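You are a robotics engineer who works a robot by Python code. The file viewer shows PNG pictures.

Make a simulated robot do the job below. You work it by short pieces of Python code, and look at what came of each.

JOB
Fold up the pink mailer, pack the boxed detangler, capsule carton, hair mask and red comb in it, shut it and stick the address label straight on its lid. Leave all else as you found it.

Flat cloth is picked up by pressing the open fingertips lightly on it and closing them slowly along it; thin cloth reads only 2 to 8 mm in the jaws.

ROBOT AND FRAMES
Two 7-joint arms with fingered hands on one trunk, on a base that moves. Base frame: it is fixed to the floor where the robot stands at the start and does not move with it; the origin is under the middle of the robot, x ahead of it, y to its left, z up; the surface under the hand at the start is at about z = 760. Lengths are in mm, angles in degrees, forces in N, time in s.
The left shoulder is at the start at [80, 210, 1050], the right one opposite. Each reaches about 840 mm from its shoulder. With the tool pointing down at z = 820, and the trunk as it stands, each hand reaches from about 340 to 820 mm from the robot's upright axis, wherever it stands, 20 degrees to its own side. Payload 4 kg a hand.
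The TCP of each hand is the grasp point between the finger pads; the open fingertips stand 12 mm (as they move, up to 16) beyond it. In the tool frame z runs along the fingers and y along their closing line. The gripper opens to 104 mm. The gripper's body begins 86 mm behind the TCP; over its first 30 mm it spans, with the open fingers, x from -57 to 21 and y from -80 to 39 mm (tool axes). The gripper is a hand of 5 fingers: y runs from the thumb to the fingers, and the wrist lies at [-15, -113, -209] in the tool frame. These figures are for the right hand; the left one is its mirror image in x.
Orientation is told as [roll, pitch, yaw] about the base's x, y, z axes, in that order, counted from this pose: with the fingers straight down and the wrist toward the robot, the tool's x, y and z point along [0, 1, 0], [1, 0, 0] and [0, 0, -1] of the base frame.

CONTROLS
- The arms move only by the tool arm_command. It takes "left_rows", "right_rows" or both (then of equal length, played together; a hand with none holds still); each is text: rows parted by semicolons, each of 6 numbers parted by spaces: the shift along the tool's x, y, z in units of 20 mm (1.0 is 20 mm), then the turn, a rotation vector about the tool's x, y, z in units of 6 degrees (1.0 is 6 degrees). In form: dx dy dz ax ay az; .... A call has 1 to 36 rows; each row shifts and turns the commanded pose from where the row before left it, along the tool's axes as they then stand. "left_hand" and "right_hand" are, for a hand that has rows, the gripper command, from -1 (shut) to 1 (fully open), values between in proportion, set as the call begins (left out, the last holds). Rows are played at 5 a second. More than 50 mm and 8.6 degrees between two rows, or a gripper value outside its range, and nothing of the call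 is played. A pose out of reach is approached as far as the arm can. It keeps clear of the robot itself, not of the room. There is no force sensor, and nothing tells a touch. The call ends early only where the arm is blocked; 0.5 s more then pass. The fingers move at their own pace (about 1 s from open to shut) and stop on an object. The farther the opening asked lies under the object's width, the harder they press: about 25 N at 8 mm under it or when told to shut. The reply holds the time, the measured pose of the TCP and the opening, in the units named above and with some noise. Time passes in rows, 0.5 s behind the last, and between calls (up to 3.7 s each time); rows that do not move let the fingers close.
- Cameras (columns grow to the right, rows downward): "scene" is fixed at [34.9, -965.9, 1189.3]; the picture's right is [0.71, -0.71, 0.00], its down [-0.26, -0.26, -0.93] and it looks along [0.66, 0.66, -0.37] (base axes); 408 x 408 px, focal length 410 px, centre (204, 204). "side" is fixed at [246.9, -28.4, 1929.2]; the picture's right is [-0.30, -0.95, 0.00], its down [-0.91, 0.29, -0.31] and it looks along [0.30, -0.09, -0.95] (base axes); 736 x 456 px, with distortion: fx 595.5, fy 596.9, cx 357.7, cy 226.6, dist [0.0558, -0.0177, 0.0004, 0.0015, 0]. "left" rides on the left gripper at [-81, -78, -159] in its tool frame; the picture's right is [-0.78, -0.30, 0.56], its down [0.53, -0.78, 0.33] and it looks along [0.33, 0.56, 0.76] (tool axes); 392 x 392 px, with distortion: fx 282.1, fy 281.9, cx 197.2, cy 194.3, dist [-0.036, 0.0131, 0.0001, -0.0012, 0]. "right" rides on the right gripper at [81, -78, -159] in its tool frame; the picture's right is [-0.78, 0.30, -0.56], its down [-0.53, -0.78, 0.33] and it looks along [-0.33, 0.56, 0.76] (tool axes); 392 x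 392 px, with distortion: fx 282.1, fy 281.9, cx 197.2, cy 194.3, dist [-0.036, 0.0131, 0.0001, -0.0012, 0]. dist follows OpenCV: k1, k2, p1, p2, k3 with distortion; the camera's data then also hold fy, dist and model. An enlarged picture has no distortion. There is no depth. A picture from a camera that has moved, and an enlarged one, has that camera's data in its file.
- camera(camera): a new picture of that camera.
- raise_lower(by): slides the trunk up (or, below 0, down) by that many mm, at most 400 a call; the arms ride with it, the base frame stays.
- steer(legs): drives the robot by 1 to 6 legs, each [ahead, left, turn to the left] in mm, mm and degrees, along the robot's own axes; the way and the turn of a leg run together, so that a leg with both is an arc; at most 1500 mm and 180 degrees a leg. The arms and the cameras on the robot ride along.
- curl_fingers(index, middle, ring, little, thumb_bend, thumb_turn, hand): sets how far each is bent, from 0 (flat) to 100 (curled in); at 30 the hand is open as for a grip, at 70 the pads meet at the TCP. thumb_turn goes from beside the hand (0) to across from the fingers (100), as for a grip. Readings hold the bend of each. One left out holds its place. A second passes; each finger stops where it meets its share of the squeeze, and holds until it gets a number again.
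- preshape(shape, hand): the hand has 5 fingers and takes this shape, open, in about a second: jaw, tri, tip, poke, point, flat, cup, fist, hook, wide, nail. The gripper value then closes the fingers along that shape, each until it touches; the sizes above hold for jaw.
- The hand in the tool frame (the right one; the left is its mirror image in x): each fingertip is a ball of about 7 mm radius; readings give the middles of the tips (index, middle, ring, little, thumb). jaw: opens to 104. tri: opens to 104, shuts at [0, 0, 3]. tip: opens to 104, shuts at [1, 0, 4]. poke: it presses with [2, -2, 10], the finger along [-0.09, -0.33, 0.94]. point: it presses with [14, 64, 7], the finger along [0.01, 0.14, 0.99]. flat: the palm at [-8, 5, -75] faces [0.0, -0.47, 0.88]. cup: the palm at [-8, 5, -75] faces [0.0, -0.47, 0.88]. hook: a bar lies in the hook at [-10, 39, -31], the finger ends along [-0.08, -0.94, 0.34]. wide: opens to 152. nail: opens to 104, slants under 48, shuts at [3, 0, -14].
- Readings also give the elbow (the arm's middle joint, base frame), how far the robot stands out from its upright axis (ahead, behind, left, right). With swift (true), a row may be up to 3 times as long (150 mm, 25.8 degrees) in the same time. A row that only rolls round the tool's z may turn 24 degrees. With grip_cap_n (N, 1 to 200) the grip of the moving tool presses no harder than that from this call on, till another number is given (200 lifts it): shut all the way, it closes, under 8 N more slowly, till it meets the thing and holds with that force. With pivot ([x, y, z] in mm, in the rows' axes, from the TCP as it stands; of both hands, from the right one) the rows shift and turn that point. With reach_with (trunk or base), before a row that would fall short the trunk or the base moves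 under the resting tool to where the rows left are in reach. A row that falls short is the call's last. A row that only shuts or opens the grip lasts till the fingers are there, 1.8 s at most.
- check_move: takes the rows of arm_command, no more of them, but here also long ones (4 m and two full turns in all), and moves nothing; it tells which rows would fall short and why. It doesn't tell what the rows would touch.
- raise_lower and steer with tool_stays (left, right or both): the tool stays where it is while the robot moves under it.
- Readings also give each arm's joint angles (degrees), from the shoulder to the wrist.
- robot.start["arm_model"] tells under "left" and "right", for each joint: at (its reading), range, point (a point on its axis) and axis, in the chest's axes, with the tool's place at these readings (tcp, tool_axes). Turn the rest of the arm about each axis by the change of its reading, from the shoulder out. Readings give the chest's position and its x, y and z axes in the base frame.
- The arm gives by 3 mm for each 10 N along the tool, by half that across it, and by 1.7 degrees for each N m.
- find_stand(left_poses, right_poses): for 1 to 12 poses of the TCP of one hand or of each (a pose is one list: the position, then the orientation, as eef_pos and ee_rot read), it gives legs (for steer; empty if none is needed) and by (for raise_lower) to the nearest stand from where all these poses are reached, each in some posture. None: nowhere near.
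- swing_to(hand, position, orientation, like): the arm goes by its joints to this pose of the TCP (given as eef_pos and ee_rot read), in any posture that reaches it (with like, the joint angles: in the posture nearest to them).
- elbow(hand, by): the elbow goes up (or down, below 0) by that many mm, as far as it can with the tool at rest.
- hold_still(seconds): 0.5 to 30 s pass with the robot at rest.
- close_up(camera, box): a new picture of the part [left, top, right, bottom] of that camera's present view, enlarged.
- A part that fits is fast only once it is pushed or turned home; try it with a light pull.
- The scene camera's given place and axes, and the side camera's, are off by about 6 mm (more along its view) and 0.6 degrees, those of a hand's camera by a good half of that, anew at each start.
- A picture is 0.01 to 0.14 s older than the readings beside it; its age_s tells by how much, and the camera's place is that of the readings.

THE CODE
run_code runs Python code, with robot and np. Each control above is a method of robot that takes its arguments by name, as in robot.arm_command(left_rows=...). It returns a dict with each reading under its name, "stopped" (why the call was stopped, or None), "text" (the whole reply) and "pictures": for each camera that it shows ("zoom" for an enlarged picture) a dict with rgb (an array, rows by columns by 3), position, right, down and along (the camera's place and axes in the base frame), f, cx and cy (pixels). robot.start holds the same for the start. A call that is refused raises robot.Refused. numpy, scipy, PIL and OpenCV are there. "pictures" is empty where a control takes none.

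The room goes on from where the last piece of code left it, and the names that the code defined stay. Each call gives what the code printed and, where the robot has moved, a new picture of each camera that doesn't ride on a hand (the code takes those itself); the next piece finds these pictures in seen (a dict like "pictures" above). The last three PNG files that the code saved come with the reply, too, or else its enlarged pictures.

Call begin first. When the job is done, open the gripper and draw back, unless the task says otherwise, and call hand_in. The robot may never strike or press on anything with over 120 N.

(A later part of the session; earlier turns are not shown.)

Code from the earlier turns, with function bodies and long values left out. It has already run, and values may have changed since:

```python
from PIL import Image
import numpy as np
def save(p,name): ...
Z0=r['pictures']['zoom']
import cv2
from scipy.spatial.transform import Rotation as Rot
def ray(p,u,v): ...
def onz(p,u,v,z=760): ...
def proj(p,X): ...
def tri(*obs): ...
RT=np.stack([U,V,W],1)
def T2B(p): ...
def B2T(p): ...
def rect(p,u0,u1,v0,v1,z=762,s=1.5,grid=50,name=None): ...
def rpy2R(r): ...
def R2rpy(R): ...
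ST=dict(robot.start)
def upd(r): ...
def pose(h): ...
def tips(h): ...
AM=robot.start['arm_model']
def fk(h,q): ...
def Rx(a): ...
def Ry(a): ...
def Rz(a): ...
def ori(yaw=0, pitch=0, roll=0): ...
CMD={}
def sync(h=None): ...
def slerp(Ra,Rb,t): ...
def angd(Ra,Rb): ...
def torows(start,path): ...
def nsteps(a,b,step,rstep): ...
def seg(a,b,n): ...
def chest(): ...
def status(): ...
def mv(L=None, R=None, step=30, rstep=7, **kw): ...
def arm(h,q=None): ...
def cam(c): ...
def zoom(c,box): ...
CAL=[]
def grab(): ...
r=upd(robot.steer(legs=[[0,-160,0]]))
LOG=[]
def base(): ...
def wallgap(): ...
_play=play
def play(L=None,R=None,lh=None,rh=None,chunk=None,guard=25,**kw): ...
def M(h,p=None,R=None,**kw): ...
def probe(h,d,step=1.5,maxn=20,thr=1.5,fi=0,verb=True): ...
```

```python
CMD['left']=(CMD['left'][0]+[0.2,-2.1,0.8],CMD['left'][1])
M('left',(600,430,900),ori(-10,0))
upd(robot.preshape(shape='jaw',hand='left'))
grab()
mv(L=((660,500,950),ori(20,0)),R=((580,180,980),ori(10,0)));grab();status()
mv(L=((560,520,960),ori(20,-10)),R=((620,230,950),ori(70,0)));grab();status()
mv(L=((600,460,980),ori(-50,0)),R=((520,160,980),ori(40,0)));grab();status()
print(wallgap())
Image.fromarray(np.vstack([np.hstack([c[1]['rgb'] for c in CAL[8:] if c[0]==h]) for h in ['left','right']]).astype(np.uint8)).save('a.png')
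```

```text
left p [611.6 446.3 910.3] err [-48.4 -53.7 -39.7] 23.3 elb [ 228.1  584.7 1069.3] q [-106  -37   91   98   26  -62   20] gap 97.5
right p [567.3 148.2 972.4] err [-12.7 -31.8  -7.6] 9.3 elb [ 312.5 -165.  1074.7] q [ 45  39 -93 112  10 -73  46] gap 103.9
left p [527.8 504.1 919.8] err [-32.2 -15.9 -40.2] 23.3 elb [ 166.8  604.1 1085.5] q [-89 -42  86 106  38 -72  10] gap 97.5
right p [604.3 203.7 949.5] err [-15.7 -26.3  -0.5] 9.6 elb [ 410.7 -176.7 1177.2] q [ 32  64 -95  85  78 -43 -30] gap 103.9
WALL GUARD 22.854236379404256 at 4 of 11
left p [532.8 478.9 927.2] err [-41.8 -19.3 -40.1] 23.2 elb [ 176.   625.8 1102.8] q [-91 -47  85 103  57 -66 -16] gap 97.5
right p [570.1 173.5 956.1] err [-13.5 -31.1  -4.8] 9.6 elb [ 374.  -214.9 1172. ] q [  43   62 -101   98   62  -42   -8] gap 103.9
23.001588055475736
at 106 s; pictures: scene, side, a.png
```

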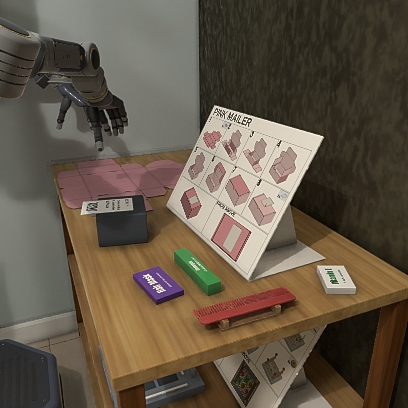

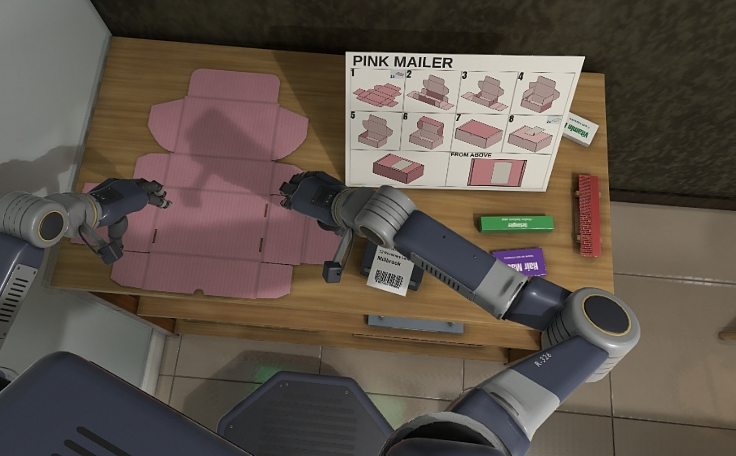

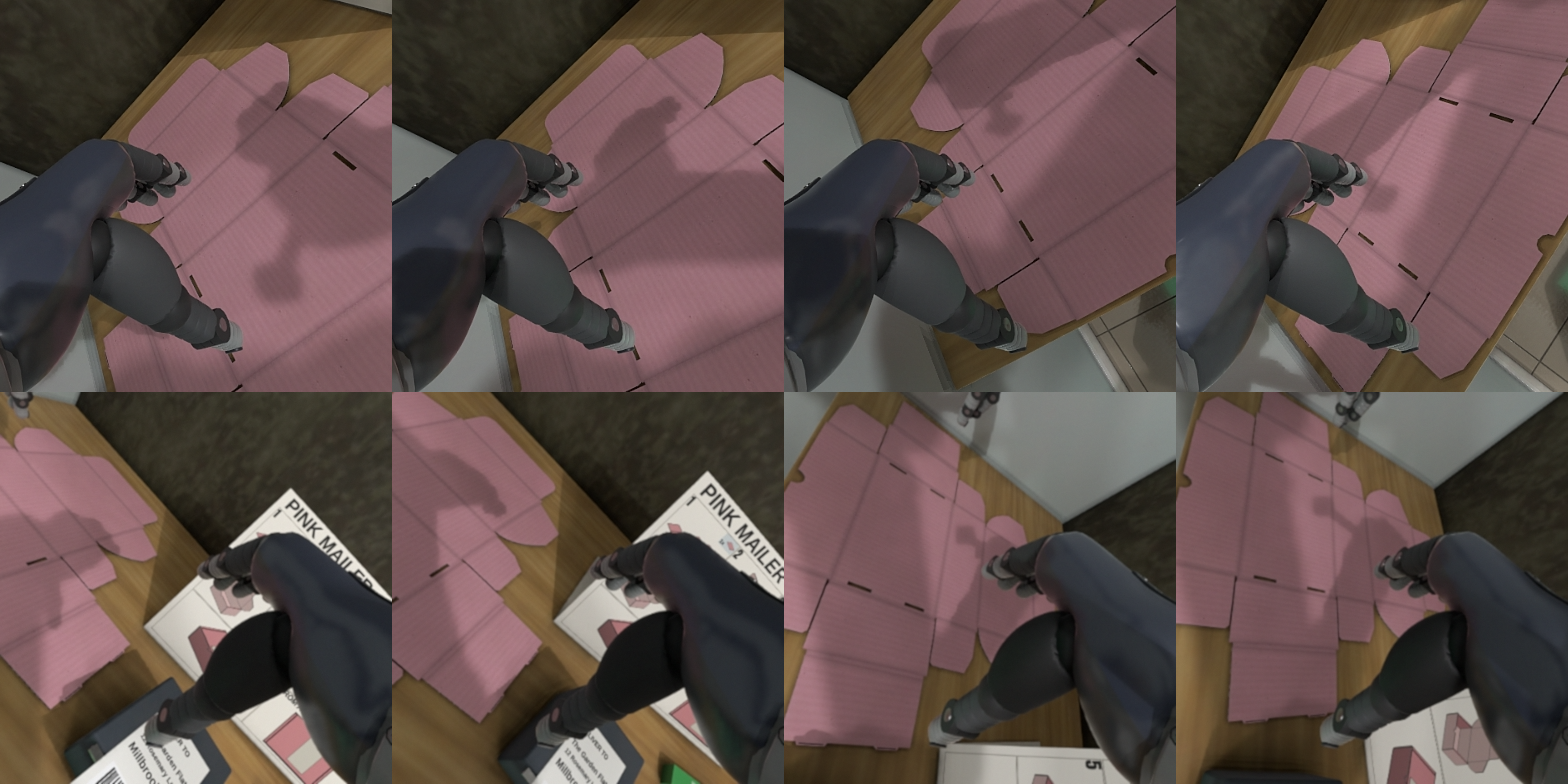

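```python
print([k for k in ST.keys()])
sync()
def _play(L=None,R=None,lh=None,rh=None,tol=(9,4),**kw):
    P={}
    if L: P['left']=L
    if R: P['right']=R
    a=dict(kw)
    for h in P: a[h+'_rows']=torows(CMD[h],P[h])
    if lh is not None and L: a['left_hand']=lh
    if rh is not None and R: a['right_hand']=rh
    r=robot.arm_command(**a);upd(r)
    new=[k for k in r if k not in robot.start]
    lines=[l for l in r['text'].split('\n') if l.split(':')[0] not in robot.start]
    if lines or new: print('INFO',lines,new)
    if r['stopped']:
        print('STOPPED',r['stopped'])
        for h in P: sync(h)
        return False
    ok=True
    for h in P:
        CMD[h]=P[h][-1];p,Rm=pose(h)
        if np.linalg.norm(p-CMD[h][0])>tol[0] or angd(Rm,CMD[h][1])>tol[1]:
            print('OFF',h,p-CMD[h][0],angd(Rm,CMD[h][1]));ok=False
    return ok
r=upd(robot.raise_lower(by=40))
r=upd(robot.steer(legs=[[-100,-130,0]])); print(r['stopped'],base())
sync();status()
def ik(h,p,R,q0,it=200,ch=None):
    c,Rc=chest() if ch is None else ch
    pt=Rc.T@(np.array(p)-c);Rt=Rc.T@R;q=np.array(q0,float);lim=np.array(AM[h]['range'])
    for i in range(it):
        pp,RR,P,A=fk(h,q)
        e=np.r_[pt-pp,200*Rot.from_matrix(Rt@RR.T).as_rotvec()]
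        if np.linalg.norm(e)<0.3: break
        J=np.vstack([np.cross(A,pp-P).T,200*A.T])
        dq=J.T@np.linalg.solve(J@J.T+100*np.eye(6),e)
        dq=np.degrees(dq);dq*=min(1,10/np.abs(dq).max())
        q=np.clip(q+dq,lim[:,0],lim[:,1])
    return q,np.linalg.norm(e)
pL=np.array([470,300,1050.]);RL=ori(-20,10)
q,e=ik('left',pL,RL,[60,25,-80,110,0,-60,0]);print(q,e,arm('left',q)[2])
```

```text
['stopped', 'text', 'time_s', 'left_eef_pos', 'left_ee_rot', 'left_finger_gap', 'left_shape', 'left_bend', 'left_fingertips', 'left_joint angles', 'left_elbow', 'right_eef_pos', 'right_ee_rot', 'right_finger_gap', 'right_shape', 'right_bend', 'right_fingertips', 'right_joint angles', 'right_elbow', 'trunk travel left (down, up)', 'robot x, y, heading', 'stands out', 'chest position', 'chest axes', 'pictures', 'arm_model', "right joints allow a turn about the tool's z of", "left joints allow a turn about the tool's z of", 'stopped in row 7 (left hand)', 'left hand out of reach, approached as far as the arm can']
None (array([12.5, 61.6,  0. ]), 0.0)
left p [432.7 348.7 968.4] err [0. 0. 0.] 0.0 elb [  74.2  497.9 1145.3] q [-91 -48  86 103  57 -66 -16] gap 97.5
right p [469.9  42.4 994.6] err [0. 0. 0.] 0.0 elb [ 273.7 -343.9 1210.1] q [  43   63 -100   99   62  -42   -8] gap 103.9
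[ 84.2  26.7 -77.3 116.5  39.6 -73.1 -11.3] 0.027566218262442137 [[  91.8  276.2 1415.1]
 [  91.8  276.1 1345.1]
 [  96.   316.2 1264.7]
 [  85.9  407.9 1075. ]
 [ 159.4  388.1 1136.9]
 [ 335.9  364.7 1236.4]
 [ 384.   347.2 1188.7]]
at 111 s; pictures: scene, side
```

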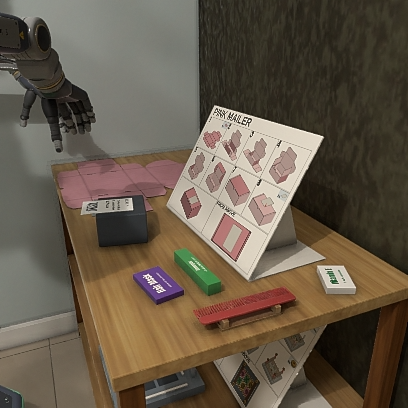

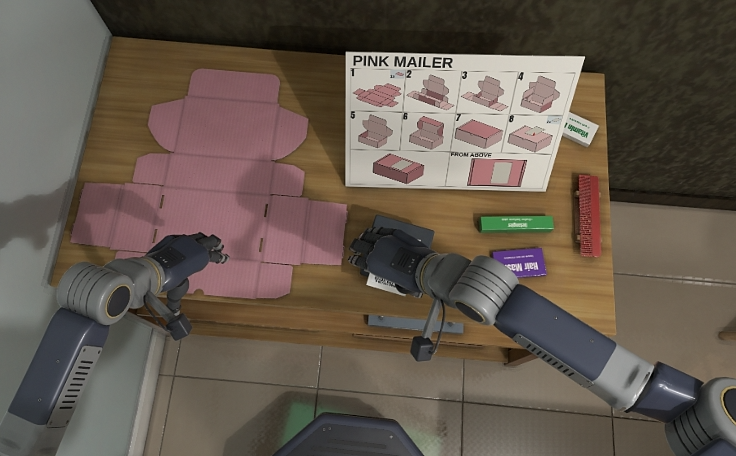

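```python
print(ST['left hand out of reach, approached as far as the arm can'],'|',ST['stopped in row 7 (left hand)'])
for k in list(ST):
    if k not in robot.start: del ST[k]
mv(L=((450,300,1050),ori(-20,10)),R=((450,-100,1050),ori(20,10)))
def swing(h,p,R,like=None):
    a=dict(hand=h,position=[float(x) for x in T2B(p)],orientation=[float(x) for x in R2rpy(RT@R)])
    if like is not None: a['like']=[float(x) for x in like]
    r=upd(robot.swing_to(**a))
    lines=[l for l in r['text'].split('\n') if l.split(':')[0] not in robot.start]
    print('swing',r['stopped'],lines); sync(h)
swing('left',pL,RL,q);status()
```

```text
row 1 (row 1: joint 1 at its end (1 is at the shoulder); short by 21.0 mm and 6.0 degrees) | the arm was blocked; the commanded pose is now the measured one
INFO ["left joints allow a turn about the tool's z of: [60.0, -60.0]", "right joints allow a turn about the tool's z of: [80.0, -210.0]"] ["left joints allow a turn about the tool's z of", "right joints allow a turn about the tool's z of"]
INFO ["left joints allow a turn about the tool's z of: [60.0, -50.0]", "right joints allow a turn about the tool's z of: [70.0, -220.0]"] ["left joints allow a turn about the tool's z of", "right joints allow a turn about the tool's z of"]
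swing None []
left p [ 468.1  300.  1049.9] err [0. 0. 0.] 0.0 elb [  82.1  393.6 1071.4] q [ 84  24 -75 117  39 -74 -14] gap 97.5
right p [ 450.1  -99.7 1051.7] err [0.1 0.3 1.7] 0.2 elb [ 122.  -383.1 1162.9] q [  78   52 -102  124   30  -60   29] gap 103.9
at 123 s; pictures: scene, side
```

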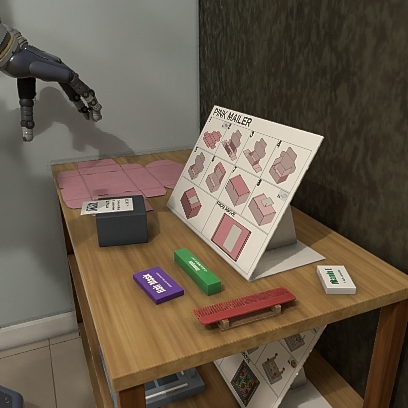

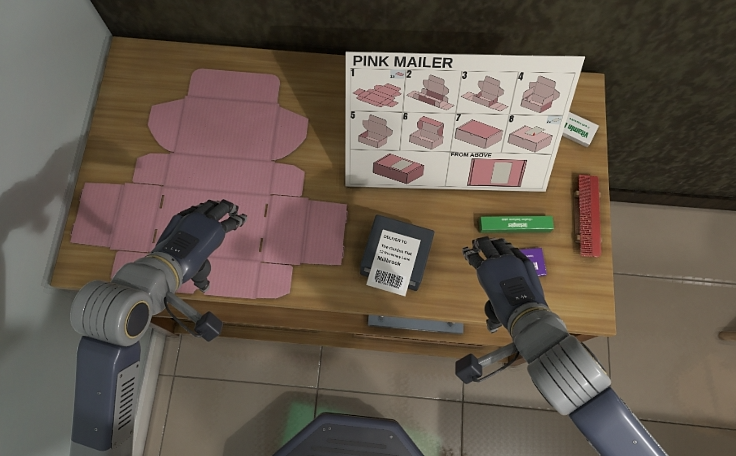

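```python
from scipy.optimize import least_squares
from scipy.ndimage import map_coordinates,gaussian_filter,binary_erosion
def corr(p,x):
    # x: shift (mm) and turn (deg) in the camera's own axes
    Rm=np.stack([p['right'],p['down'],p['along']],1).astype(float)
    u_,s_,vt=np.linalg.svd(Rm);Rm=u_@vt
    q=dict(p);q['position']=np.array(p['position'])+Rm@np.array(x[:3]);R2=Rm@Rot.from_rotvec(np.radians(x[3:])).as_matrix()
    q['right'],q['down'],q['along']=R2.T;return q
def pink(p,sig):
    a=np.asarray(p['rgb']).astype(float);a=cv2.GaussianBlur(a,(0,0),0.6)
    k=(a[...,2]-a[...,1])/(a.sum(2)+10); red=(a[...,0]-a[...,1])/(a.sum(2)+10)
    pk=np.median(k[(red>0.1)&(k>0)]) if ((red>0.1)&(k>0)).sum()>100 else 0.03
    wd=np.median(k[(red>0.06)&(k<-0.07)])
    m=np.clip((k-wd)/(pk-wd),0,1)
    valid=(red>0.05)&(a.sum(2)>120)
    valid=cv2.morphologyEx(valid.astype(np.uint8),cv2.MORPH_CLOSE,np.ones((5,5)))
    return gaussian_filter(m,sig),binary_erosion(valid,iterations=5)
ref,refv=pink(Z0,1.5)
gy,gx=np.gradient(gaussian_filter(ref,1.5));edge=(np.hypot(gx,gy)>0.03)&refv
vv,uu=np.nonzero(edge);sel=np.random.RandomState(0).choice(len(uu),3000,replace=False);uu=uu[sel];vv=vv[sel]
def plane_pts(p,uu,vv,z):
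    d=np.array(p['along'])+((uu-p['cx'])/p['f'])[:,None]*np.array(p['right'])+((vv-p['cy'])/p['f'])[:,None]*np.array(p['down'])
    return p['position']+d*((z-p['position'][2])/d[:,2])[:,None]
X0=plane_pts(Z0,uu,vv,762);tb=X0@RT;k=(tb[:,0]>450)&(tb[:,1]<690)&(tb[:,1]>110)&(tb[:,0]<990);uu=uu[k];vv=vv[k];refval=ref[vv,uu]
x=np.zeros(18)
for sig in [3,1.5]:
    D=[]
    X0=plane_pts(corr(Z0,x[12:]),uu,vv,762)
    for h,p,_ in CAL:
        m,v=pink(p,sig);xx=x[:6] if h=='left' else x[6:12]
        px=proj(corr(p,xx),X0);ins=(px>6).all(1)&(px<385).all(1)&((X0-p['position'])@p['along']>100)
        ins[ins]=v[px[ins,1].astype(int),px[ins,0].astype(int)];D.append((h,p,m,ins))
    def res(x):
        X=plane_pts(corr(Z0,x[12:]),uu,vv,762);o=[]
        for h,p,m,ins in D:
            px=proj(corr(p,x[:6] if h=='left' else x[6:12]),X[ins])
            o.append(map_coordinates(m,[px[:,1],px[:,0]],order=1)-refval[ins])
        o.append(0.7*x/np.array([3,3,3,.35,.35,.35]*2+[6,6,9,.6,.6,.6]))
        return np.concatenate(o)
    s=least_squares(res,x,loss='soft_l1',f_scale=0.3,diff_step=None,x_scale=np.array([3,3,3,.35,.35,.35]*3),jac='3-point');x=s.x
    print(sig,np.round(x,2).tolist(),np.sqrt(np.mean(res(np.zeros(18))**2)),np.sqrt(np.mean(res(x)**2)))
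CX={'left':x[:6],'right':x[6:12],'side':x[12:],'scene':np.zeros(6)}
ims=[rect(corr(c[1],CX[c[0]]),430,990,110,700,s=1.6,grid=0) for c in CAL]
refim=rect(corr(Z0,CX['side']),430,990,110,700,s=1.6)
Image.fromarray(refim).save('a.png')
stack=np.stack(ims).astype(float);okm=(stack[...,0]-stack[...,1])/(stack.sum(3)+10)>0.05
avg=(stack*okm[...,None]).sum(0)/np.maximum(okm.sum(0),1)[...,None]
Image.fromarray(avg.astype(np.uint8)).save('b.png')
```

```text
3 [0.41, 0.71, -1.16, -0.22, 0.48, -0.13, 3.33, 0.3, 2.21, 0.04, -0.39, -0.12, 5.25, -0.12, -5.72, 0.27, -0.16, -0.65] 0.3511407396986598 0.2123892014859769
1.5 [0.51, 0.61, -1.49, -0.25, 0.46, -0.16, 3.52, 0.27, 1.99, 0.05, -0.41, -0.15, 4.13, -2.09, -7.99, 0.18, -0.09, -0.7] 0.3909321812664801 0.15381820716048208
at 123 s; pictures: a.png, b.png
```

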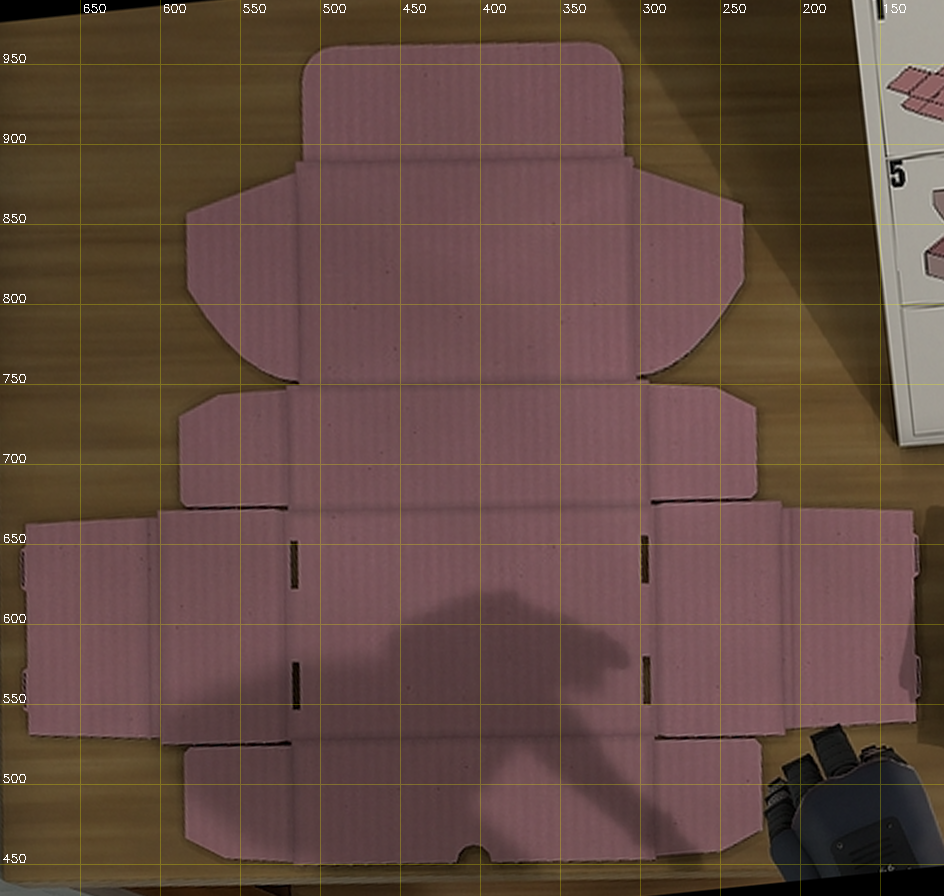

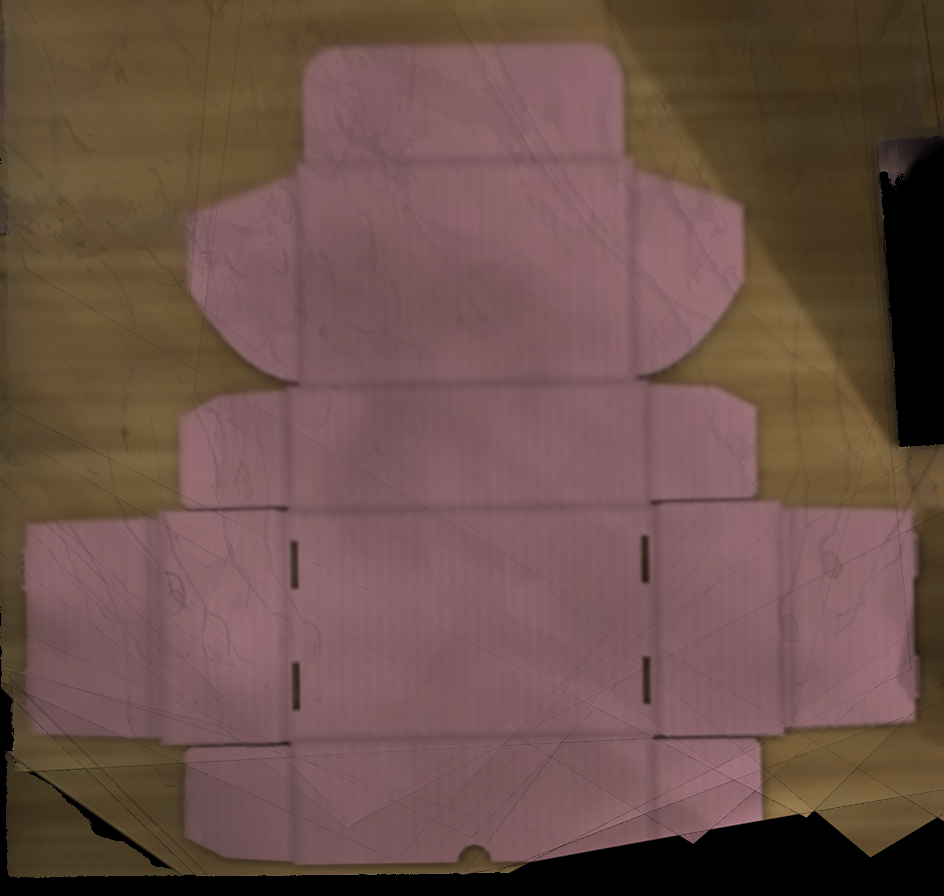

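```python
_cam0=cam;_zoom0=zoom
def cam(c): p=corr(_cam0(c),CX[c]);p['name']=c;return p
def zoom(c,box): p=corr(_zoom0(c,box),CX[c]);p['name']=c;return p
ZT=760.3
BOX=dict(u=601.1,v=405.9,yaw=0.9,z=761.6,pitch=0,roll=0,F=0,B=0,lid=0,tuck=0,FL=0,FR=0,BL=0,BR=0,L=0,R=0,L2=0,R2=0,L3=0,R3=0,lidL=0,lidR=0)
def panels(B=None):
    B=BOX if B is None else B
    Rb=Rz(B['yaw'])@Ry(-B['pitch'])@Rx(B['roll']);o=np.array([B['u'],B['v'],B['z']])
    out={};FR={}
    def child(par,orig,outdir,ang):
        o_,R_=par;d=R_@np.array(outdir,float);n=R_[:,2];a=np.radians(ang)
        x=d*np.cos(a)+n*np.sin(a);z=n*np.cos(a)-d*np.sin(a)
        return (o_+R_@np.array(orig,float),np.stack([x,np.cross(z,x),z],1))
    def add(n,f,poly): FR[n]=f;out[n]=np.array([f[0]+f[1]@[a,b,0] for a,b in poly])
    rectp=lambda l,w:[(0,-w),(l,-w),(l,w),(0,w)]
    b=(o,Rb);add('base',b,[(-72.5,-115.5),(72.5,-115.5),(72.5,115.5),(-72.5,115.5)])
    f=child(b,(-72.5,0,0),(-1,0,0),B['F']);add('F',f,[(0,-113),(76.5,-113),(76.5,-10),(67,0),(76.5,10),(76.5,113),(0,113)])
    k=child(b,(72.5,0,0),(1,0,0),B['B']);add('B',k,rectp(78.5,113))
    for n,par,s in(('FL',f,-1),('FR',f,1),('BL',k,1),('BR',k,-1)):
        e=child(par,(0,113*s,0),(0,s,0),B[n]);add(n,e,[(x_,-s*y_) for x_,y_ in[(0,2),(67,2),(67,60),(42,72.5),(0,75)]])
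    l=child(k,(78.5,0,0),(1,0,0),B['lid']);add('lid',l,rectp(139,104.5))
    t=child(l,(139,0,0),(1,0,0),B['tuck']);add('tuck',t,[(0,-100.5),(55,-100.5),(67,-95),(72,-82),(72,82),(67,95),(55,100.5),(0,100.5)])
    for n,s in(('lidL',1),('lidR',-1)):
        e=child(l,(0,104.5*s,0),(0,s,0),B[n]);add(n,e,[(x_,-s*y_) for x_,y_ in[(0,1),(18,5),(35,16),(55,39),(69.5,61),(69.5,108),(0,133)]])
    for n,s in(('L',1),('R',-1)):
        w=child(b,(0,115.5*s,0),(0,s,0),B[n]);add(n,w,rectp(78.5,72.5))
        w2=child(w,(78.5,0,0),(1,0,0),B[n+'2']);add(n+'2',w2,rectp(6,68))
        w3=child(w2,(6,0,0),(1,0,0),B[n+'3']);add(n+'3',w3,[(0,-68),(77,-66),(77,-53),(80.5,-51),(80.5,-25),(77,-23),(77,23),(80.5,25),(80.5,51),(77,53),(77,66),(0,68)])
        for j,a in enumerate((-38,38)): add('slot%s%d'%(n,j),b,[(a-15,107.7*s),(a+15,107.7*s),(a+15,111.7*s),(a-15,111.7*s)])
    panels.frames=FR
    return out
def overlay(p,B=None,s=1,marks=None,only=None):
    im=np.ascontiguousarray(np.asarray(p['rgb']).astype(np.uint8))
    if s!=1: im=cv2.resize(im,None,fx=s,fy=s,interpolation=cv2.INTER_CUBIC)
    ov=im.copy()
    for n,P in panels(B).items():
        if only and n not in only: continue
        Q=np.concatenate([np.linspace(P[i],P[(i+1)%len(P)],8) for i in range(len(P))])@RT.T
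        c=Q-p['position'];dep=c@p['along'];good=(dep>20)&(np.hypot(c@p['right'],c@p['down'])<1.3*dep)
        px=(proj(p,Q)+0.5)*s-0.5
        for i in range(len(px)-1):
            if good[i] and good[i+1]: cv2.line(ov,tuple((px[i]*16).astype(int)),tuple((px[i+1]*16).astype(int)),(0,255,255),1,cv2.LINE_AA,4)
    for m in (marks if marks is not None else []):
        px=proj(p,T2B(m))[0]*s;cv2.circle(ov,tuple(px.astype(int)),3,(255,255,0),-1)
    return cv2.addWeighted(im,0.45,ov,0.55,0)
def zat(c,P,rad,asp=None):
    p=corr(robot.start['pictures'][c],CX[c]);P=T2B(P);px=proj(p,P)[0];r=p['f']*rad/np.linalg.norm(P-p['position'])
    H,Wd=p['rgb'].shape[:2];rx=r*Wd/H
    return zoom(c,[max(0,px[0]-rx),max(0,px[1]-r),min(Wd,px[0]+rx),min(H,px[1]+r)])
def gam(im,g=0.75): return (255*(np.asarray(im)/255.)**g).astype(np.uint8)
def look(ov=True,rad=230,ctr=None,name='a.png',hands=True):
    global PIC
    ctr=[BOX['u']+20,BOX['v'],810] if ctr is None else ctr
    PIC={'side':zat('side',ctr,rad),'scene':zat('scene',ctr,rad*0.9)}
    if hands: PIC['left']=cam('left');PIC['right']=cam('right')
    show(ov,name)
def show(ov=True,name='a.png',B=None):
    f=lambda k,s:gam(overlay(PIC[k],B,s=s) if ov else cv2.resize(np.asarray(PIC[k]['rgb']).astype(np.uint8),None,fx=s,fy=s,interpolation=cv2.INTER_CUBIC))
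    cv=np.zeros((560+(700 if 'left' in PIC else 0),1470,3),np.uint8)
    a=f('side',1.22);cv[:a.shape[0],:a.shape[1]]=a[:560]
    b=f('scene',1.37);cv[:b.shape[0],905:905+b.shape[1]]=b[:560,:565]
    if 'left' in PIC:
        cv[560:,:700]=f('left',700/392)[:700,:700];cv[560:,720:1420]=f('right',700/392)[:700,:700]
    Image.fromarray(cv).save(name)
def _play(L=None,R=None,lh=None,rh=None,tol=(12,5),**kw):
    P={}
    if L: P['left']=L
    if R: P['right']=R
    a=dict(kw)
    for h in P: a[h+'_rows']=torows(CMD[h],P[h])
    if lh is not None and L: a['left_hand']=lh
    if rh is not None and R: a['right_hand']=rh
    r=robot.arm_command(**a);upd(r)
    lines=[l for l in r['text'].split('\n') if l.split(':')[0] not in robot.start and 'joints allow' not in l]
    if lines: print('INFO',lines)
    if r['stopped'] or any('out of reach' in l for l in lines):
        print('STOPPED',r['stopped'])
        for h in P: sync(h)
        raise RuntimeError('stopped')
    for h in P:
        CMD[h]=P[h][-1];p,Rm=pose(h)
        if np.linalg.norm(p-CMD[h][0])>tol[0] or angd(Rm,CMD[h][1])>tol[1]:
            print('OFF',h,p-CMD[h][0],angd(Rm,CMD[h][1]));raise RuntimeError('off')
    return True
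def play(L=None,R=None,lh=None,rh=None,chunk=None,guard=20,**kw):
    n=max(len(L or []),len(R or []))
    if L: L=list(L)+[L[-1]]*(n-len(L))
    if R: R=list(R)+[R[-1]]*(n-len(R))
    i=0
    while i<n:
        g=wallgap()
        k=36 if not L else int(np.clip((g-guard)/22,1,12))
        if chunk: k=min(k,chunk)
        _play(L[i:i+k] if L else None,R[i:i+k] if R else None,lh,rh,**kw)
        i+=k
        if L and wallgap()<guard and wallgap()<g-2 and i<n:
            print('WALL GUARD',wallgap(),'at',i,'of',n);raise RuntimeError('wall')
    return True
def settle(h,n=4):
    # average the noisy readings to learn the offset of the commanded pose (free air only)
    E=[]
    for i in range(n):
        M(h,CMD[h][0]+[0,0,1.0*(-1)**i]);E.append(pose(h)[0]-CMD[h][0])
    e=np.mean(E,0);CMD[h]=(CMD[h][0]+e,pose(h)[1]);return e
def drive(u=None,v=None,head=None,dz=0,**kw):
    if dz: r=upd(robot.raise_lower(by=dz,**kw))
    b,hd=base()
    if u is not None:
        d=Rz(-hd)@np.array([u-b[0],v-b[1],0])
        legs=[[float(d[0]),float(d[1]),0]]
        if head is not None and abs(head-hd)>0.5: legs.append([0,0,float(head-hd)])
        r=upd(robot.steer(legs=legs,**kw))
        if r['stopped']: print('STEER',r['stopped'])
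    sync();print('base',base(),'chest z',ST['chest position'][2],'wallgap %.0f'%wallgap())
drive(30,190,dz=-90)
look()
```

```text
base (array([ 29.6, 195.1,   0. ]), -0.1999999999999993) chest z 1254.6 wallgap 121
at 129 s; pictures: scene, side, a.png
```

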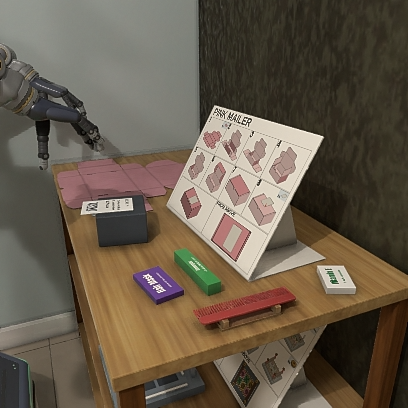

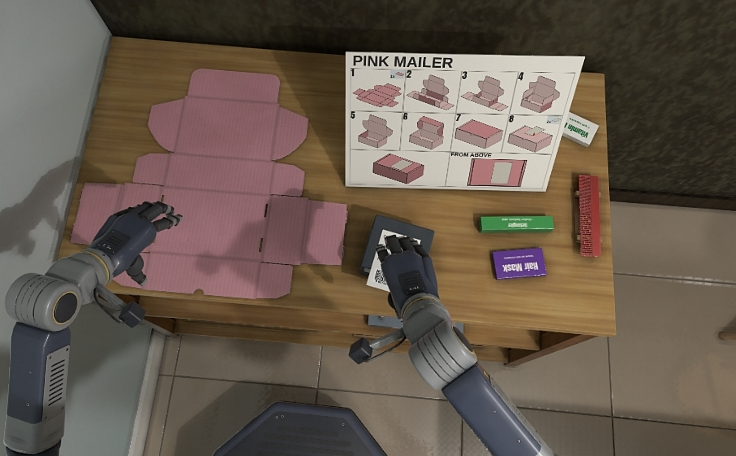

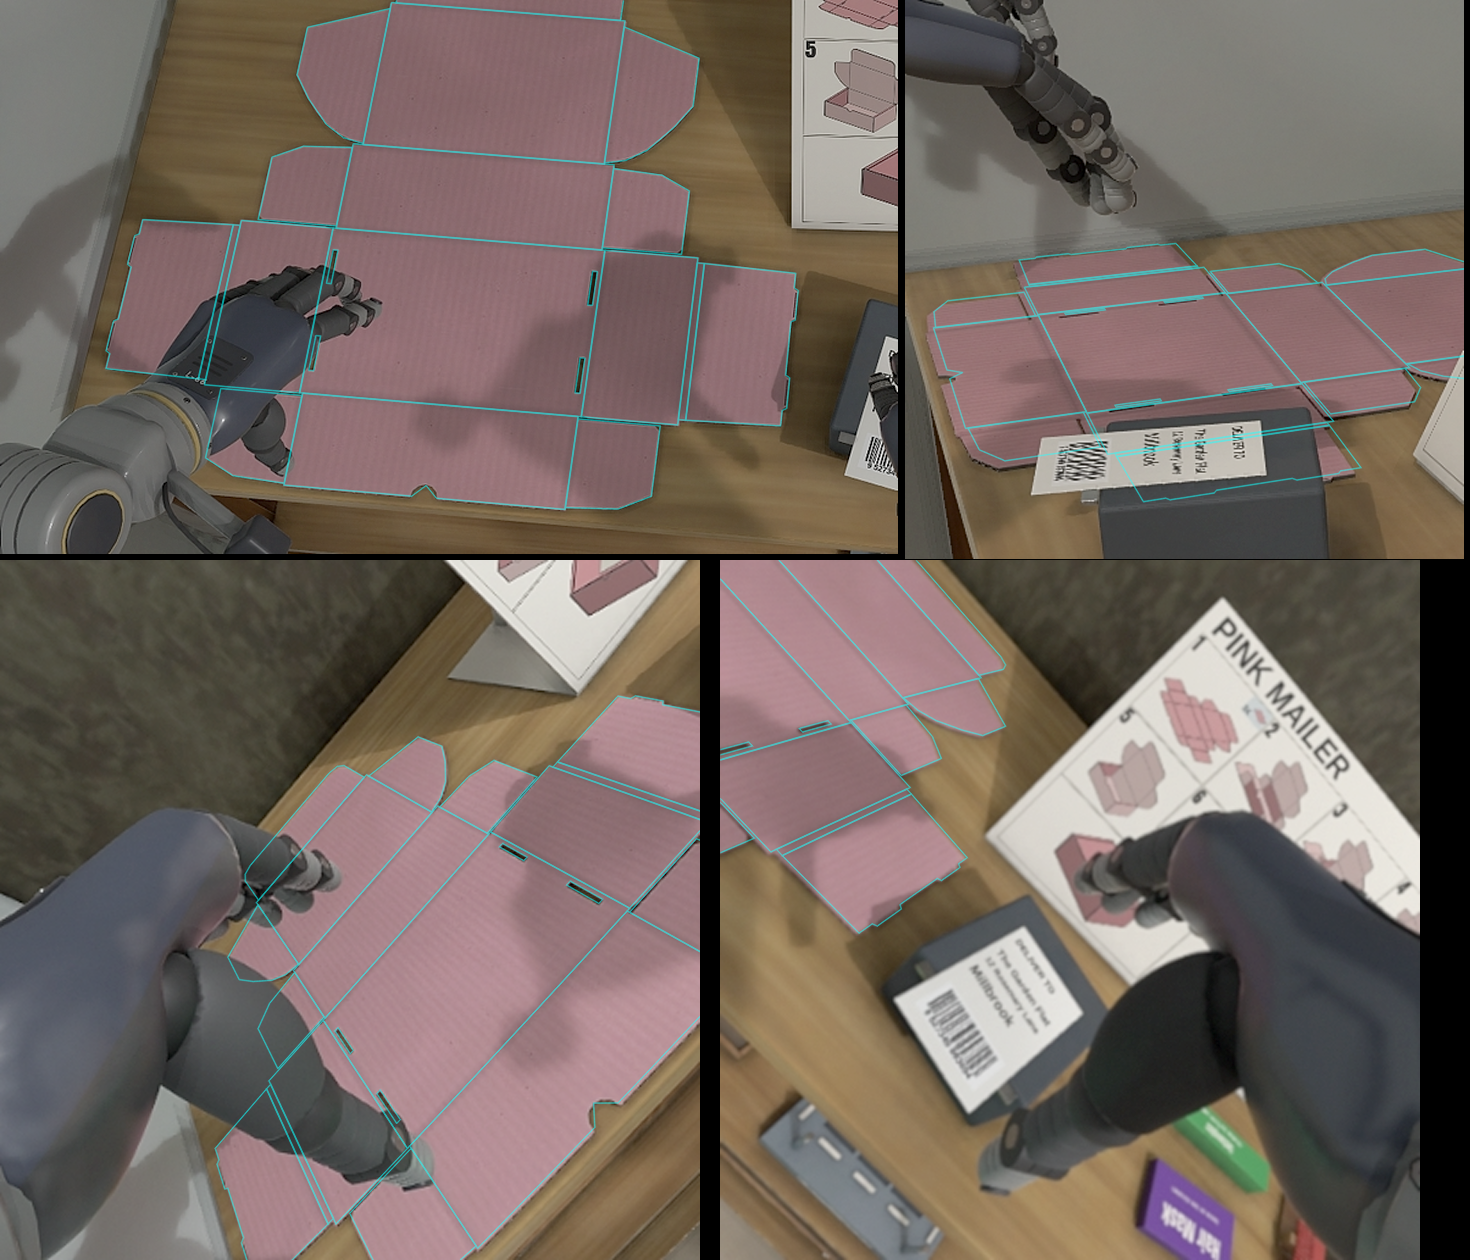

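```python
p=_zoom0('scene',[50,130,190,230]);m,v=pink(p,2)
X=plane_pts(corr(Z0,CX['side']),uu,vv,762);px=proj(p,X);ins=(px>15).all(1)&(px<390).all(1);ins[ins]=v[px[ins,1].astype(int),px[ins,0].astype(int)]
xs=np.zeros(6)
for sig in (5,2):
    m,v=pink(p,sig)
    def res(x):
        px=proj(corr(p,x),X[ins]);return np.r_[map_coordinates(m,[px[:,1],px[:,0]],order=1)-refval[ins],0.7*x/np.array([6,6,9,.6,.6,.6])]
    xs=least_squares(res,xs,loss='soft_l1',f_scale=0.3,x_scale=np.array([6,6,9,.6,.6,.6])).x
print(xs);CX['scene']=xs
def touch(h,d=(0,0,-1),step=1.0,maxd=25,thr=0.15,tthr=0.45,verb=False):
    d=np.array(d,float);d/=np.linalg.norm(d);R_0=pose(h)[1];t0=np.array(ST[h+'_fingertips']);s=0
    while s<maxd:
        M(h,CMD[h][0]+d*step);s+=step
        a=angd(R_0,pose(h)[1]);dt=np.abs(np.array(ST[h+'_fingertips'])-t0).max()
        if verb: print('%.1f'%s,'ang %.2f dt %.1f'%(a,dt),pose(h)[0]-CMD[h][0])
        if a>thr or dt>tthr: print('touch after %.1f'%s,'cmd',CMD[h][0],'ang %.2f dt %.1f'%(a,dt));return True
    print('no touch');return False
def feel(h):
    p,R=pose(h);w=np.degrees(Rot.from_matrix(R@CMD[h][1].T).as_rotvec())
    return '%s dp %s drot %s'%(h,p-CMD[h][0],np.round(w,2).tolist())
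upd(robot.preshape(shape='jaw',hand='left'))
M('left',(610,400,830),ori(0,0),lh=1.0);M('left',(610,400,785));print(settle('left'));print(ST['left_fingertips'],wallgap())
touch('left',verb=True,thr=0.2)
for i in range(3):
    M('left',CMD['left'][0]+[0,0,-1.2]);print(feel('left'),ST['left_fingertips'])
```

```text
[  2.8 -12.2   8.4  -0.4  -0.    0.3]
[1.1 0.3 0.3]
[[-5.9, 57.1, 2.9], [11.1, 58.6, 4.3], [27.8, 59.3, 0.9], [42.3, 55.9, -19.4], [0.1, -59.7, 0.9]] 131.1567864592323
1.0 ang 0.00 dt 0.0 [-0.1 -1.   0. ]
2.0 ang 0.00 dt 0.0 [-0.6  0.3  0.7]
3.0 ang 0.00 dt 0.0 [ 0.  -0.5  0.3]
4.0 ang 0.00 dt 0.0 [-0.5  0.3  0.7]
5.0 ang 0.00 dt 0.0 [0.7 1.2 0.2]
6.0 ang 0.00 dt 0.0 [-1.5  1.   0.4]
7.0 ang 0.00 dt 0.0 [-1.2  0.3  2.2]
8.0 ang 0.14 dt 0.0 [ 0.1 -0.1 -1. ]
9.0 ang 0.14 dt 0.0 [-0.6  1.   0.3]
10.0 ang 0.14 dt 0.0 [-0.7  0.4  0.7]
11.0 ang 0.14 dt 0.0 [-1.7  1.3 -0.4]
12.0 ang 0.17 dt 0.0 [-0.5  0.   0.2]
13.0 ang 0.33 dt 1.5 [-0.2  0.5  0.3]
touch after 13.0 cmd [611.1 400.3 772.3] ang 0.33 dt 1.5
left dp [-0.1 -0.   1.7] drot [0.2, -0.4, 0.1] [[-5.9, 57.1, 2.9], [11.0, 59.5, 4.0], [27.8, 59.3, 0.9], [42.3, 55.9, -19.4], [0.1, -59.7, 0.9]]
left dp [-0.5  0.1  3.1] drot [0.1, -0.5, 0.1] [[-5.9, 57.1, 2.9], [11.0, 59.5, 4.0], [27.8, 59.3, 0.9], [42.3, 55.9, -19.4], [0.1, -59.7, 0.9]]
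left dp [-0.2 -0.1  4.2] drot [0.2, -0.8, 0.1] [[-5.9, 57.1, 2.9], [11.0, 59.5, 4.0], [27.8, 59.3, 0.9], [42.3, 55.9, -19.4], [0.1, -59.7, 0.9]]
at 149 s; pictures: scene, side, 183_zoom.png
```

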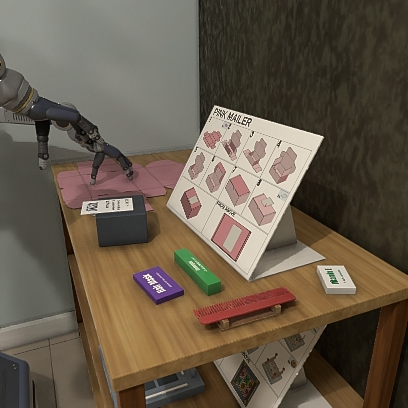

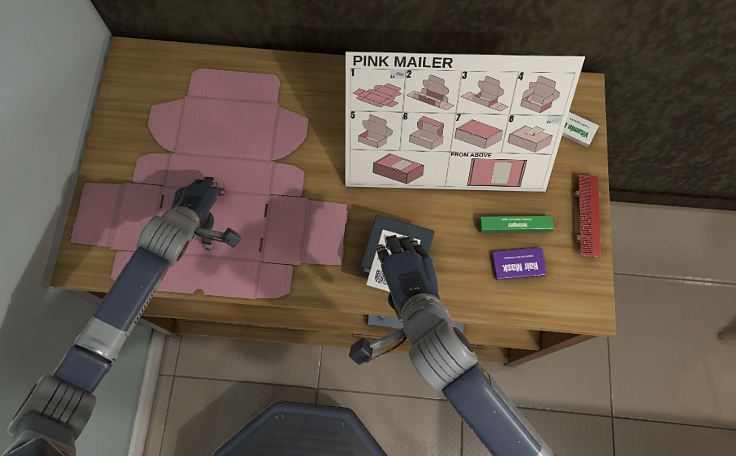

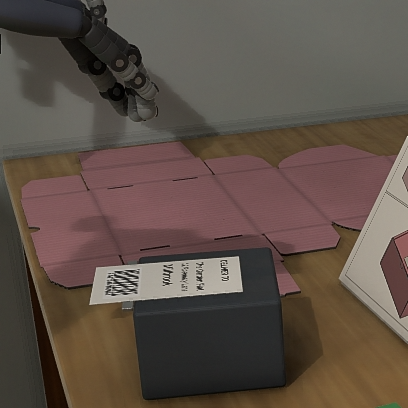

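```python
M('left',CMD['left'][0]+[0,0,1.0])
M('left',CMD['left'][0]+[-52,0,0],step=6);print(feel('left'))
M('left',CMD['left'][0]+[0,0,40])
BOX['u']-=52
look()
```

```text
left dp [ 1.  -0.4  3.1] drot [-0.0, -0.7, -0.0]
at 155 s; pictures: scene, side, a.png
```

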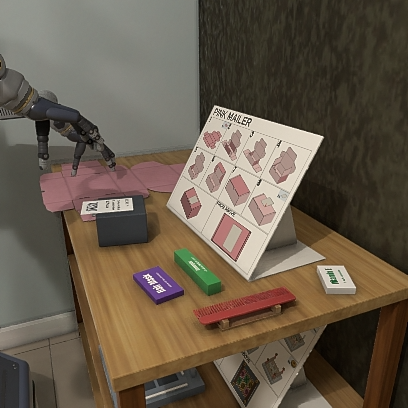

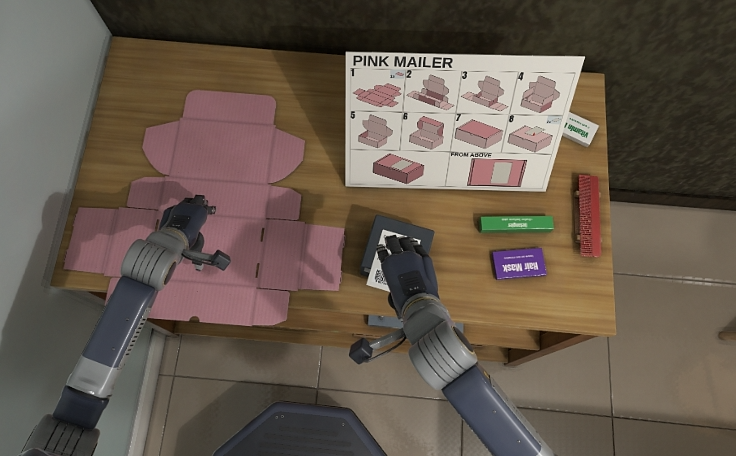

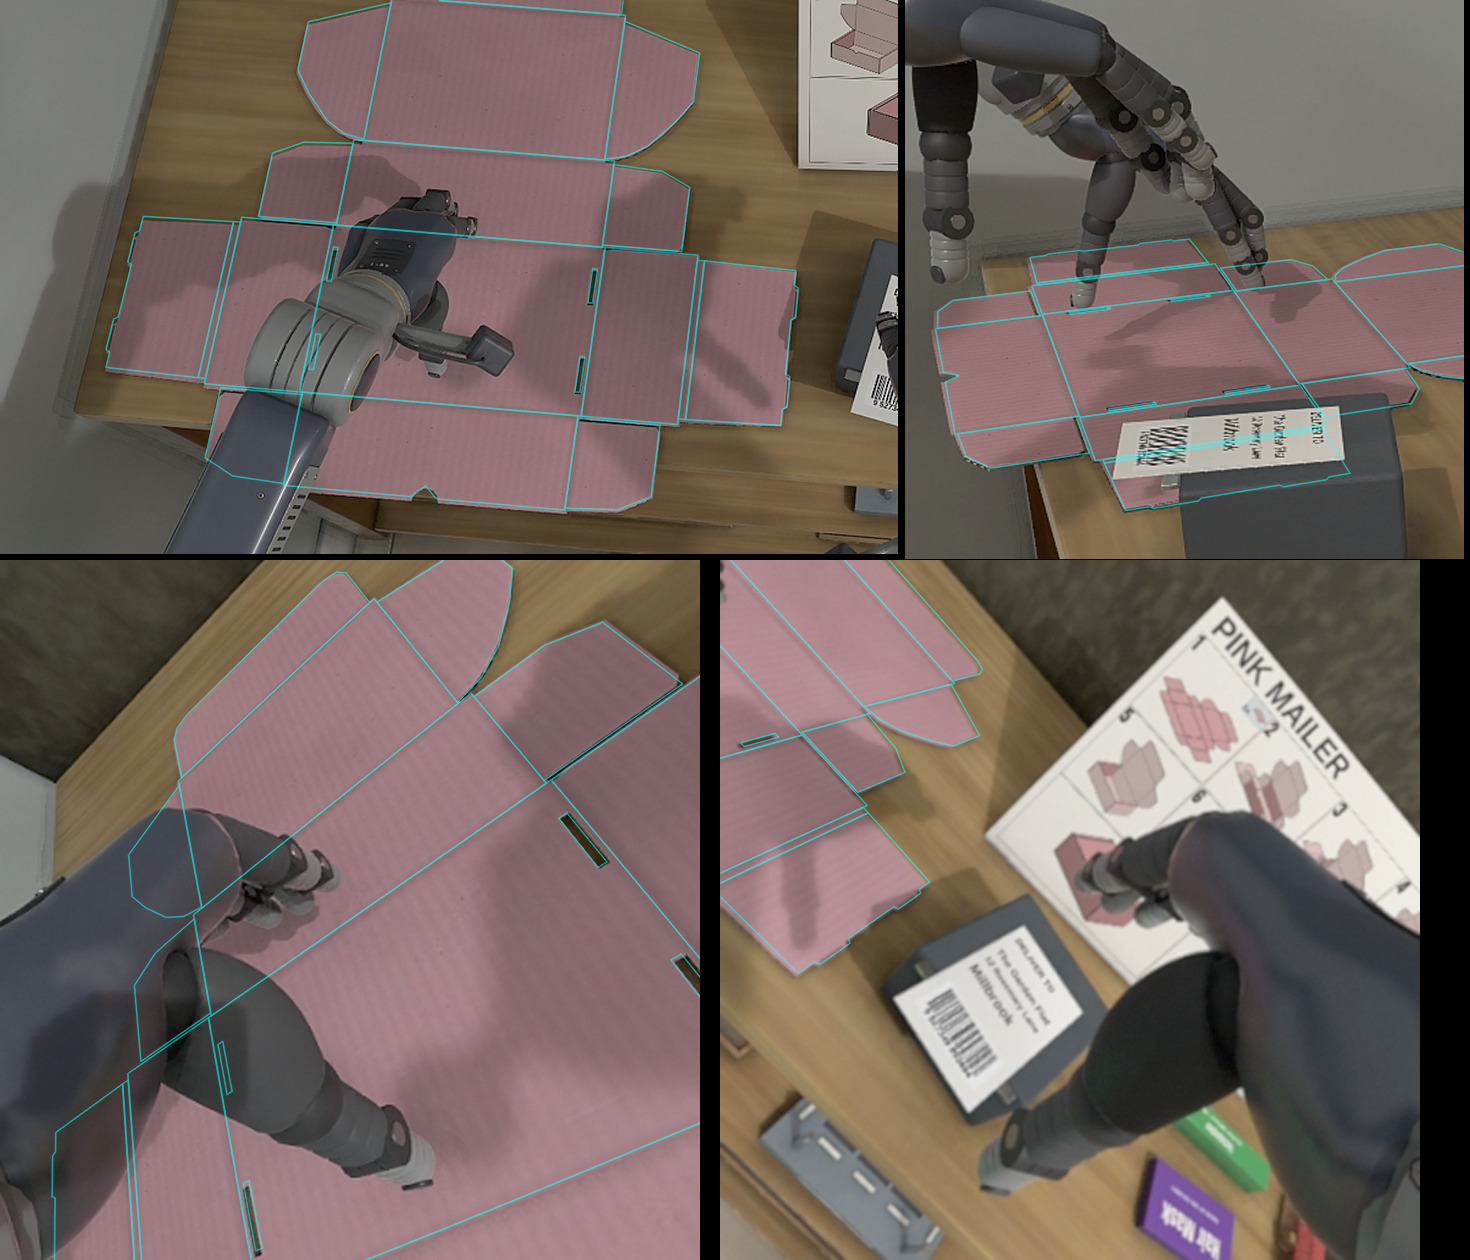

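```python
BOX['u']-=0.8
drive(-30,190)
def bp(a,b,z=0):
    return np.array([BOX['u'],BOX['v'],ZT])+Rz(BOX['yaw'])@np.array([a,b,z],float)
M('left',bp(42,60,50),ori(-10,0),lh=-0.2);M('left',bp(42,60,24));print(settle('left'),ST['left_fingertips'])
touch('left',thr=0.25);M('left',CMD['left'][0]+[0,0,-3.5]);print(feel('left'),wallgap())
upd(robot.preshape(shape='flat',hand='right'));print(ST['right_fingertips'])
def tipat(h,P,R,fi): 
    off=np.array(ST[h+'_fingertips'][fi]) if np.isscalar(fi) else np.array(fi,float)
    return (np.array(P,float)-R@off,R)
Rr=ori(30,20)
mv(R=tipat('right',(375,300,930),Rr,1));status()
mv(R=tipat('right',(365,330,742),Rr,1));status()
print(settle('right'))
mv(R=tipat('right',(416,350,742),Rr,1),step=12);print(tips('right'));print(feel('right'))
look()
```

```text
STEER stopped in leg 1: the robot was blocked (the scanner: something stands in the base's way); the commanded pose is now the measured one
base (array([ 19.1, 194. ,   0. ]), 0.0) chest z 1256.1 wallgap 146
[ 0.7 -0.3  0.2] [[-5.7, 27.7, 3.6], [10.7, 28.3, 4.5], [26.4, 28.7, 1.3], [42.9, 29.7, -12.5], [0.6, -28.7, 3.1]]
touch after 15.0 cmd [590.  466.3 769.5] ang 0.22 dt 0.7
left dp [0.7 0.5 8.7] drot [-0.12, -0.08, 0.0] 103.13018058610123
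[[11.9, 91.6, -19.9], [-10.7, 101.1, -15.2], [-32.5, 94.4, -21.5], [-53.2, 71.9, -30.5], [45.8, 53.6, -44.6]]
left p [591.  466.9 774.9] err [0.9 0.7 8.9] 0.2 elb [ 186.8  547.  1004.4] q [ 52  35 -68  66  35 -46  -5] gap 42.3
right p [292.7 264.  882.4] err [ 0.8 -0.4  1.3] 0.3 elb [ 190.2 -131.1  989.6] q [  46   26 -138  116  -36  -74   73] gap 95.9
left p [591.  466.9 774.9] err [0.9 0.7 8.9] 0.1 elb [ 186.8  547.  1004.4] q [ 52  35 -68  66  35 -46  -5] gap 42.3
right p [280.3 293.4 686.6] err [ 1.2  0.8 -0.1] 0.2 elb [171.3 -77.3 969.9] q [  31   16 -133   72  -54  -57  105] gap 95.9
[0.6 0.7 0.6]
[[396.  364.4 743.5]
 [416.8 350.6 742.9]
 [419.2 326.2 743.1]
 [407.5 294.5 744. ]
 [342.1 366.5 750.3]]
right dp [0.9 0.6 0.9] drot [-0.24, -0.14, -0.1]
at 177 s; pictures: scene, side, a.png
```

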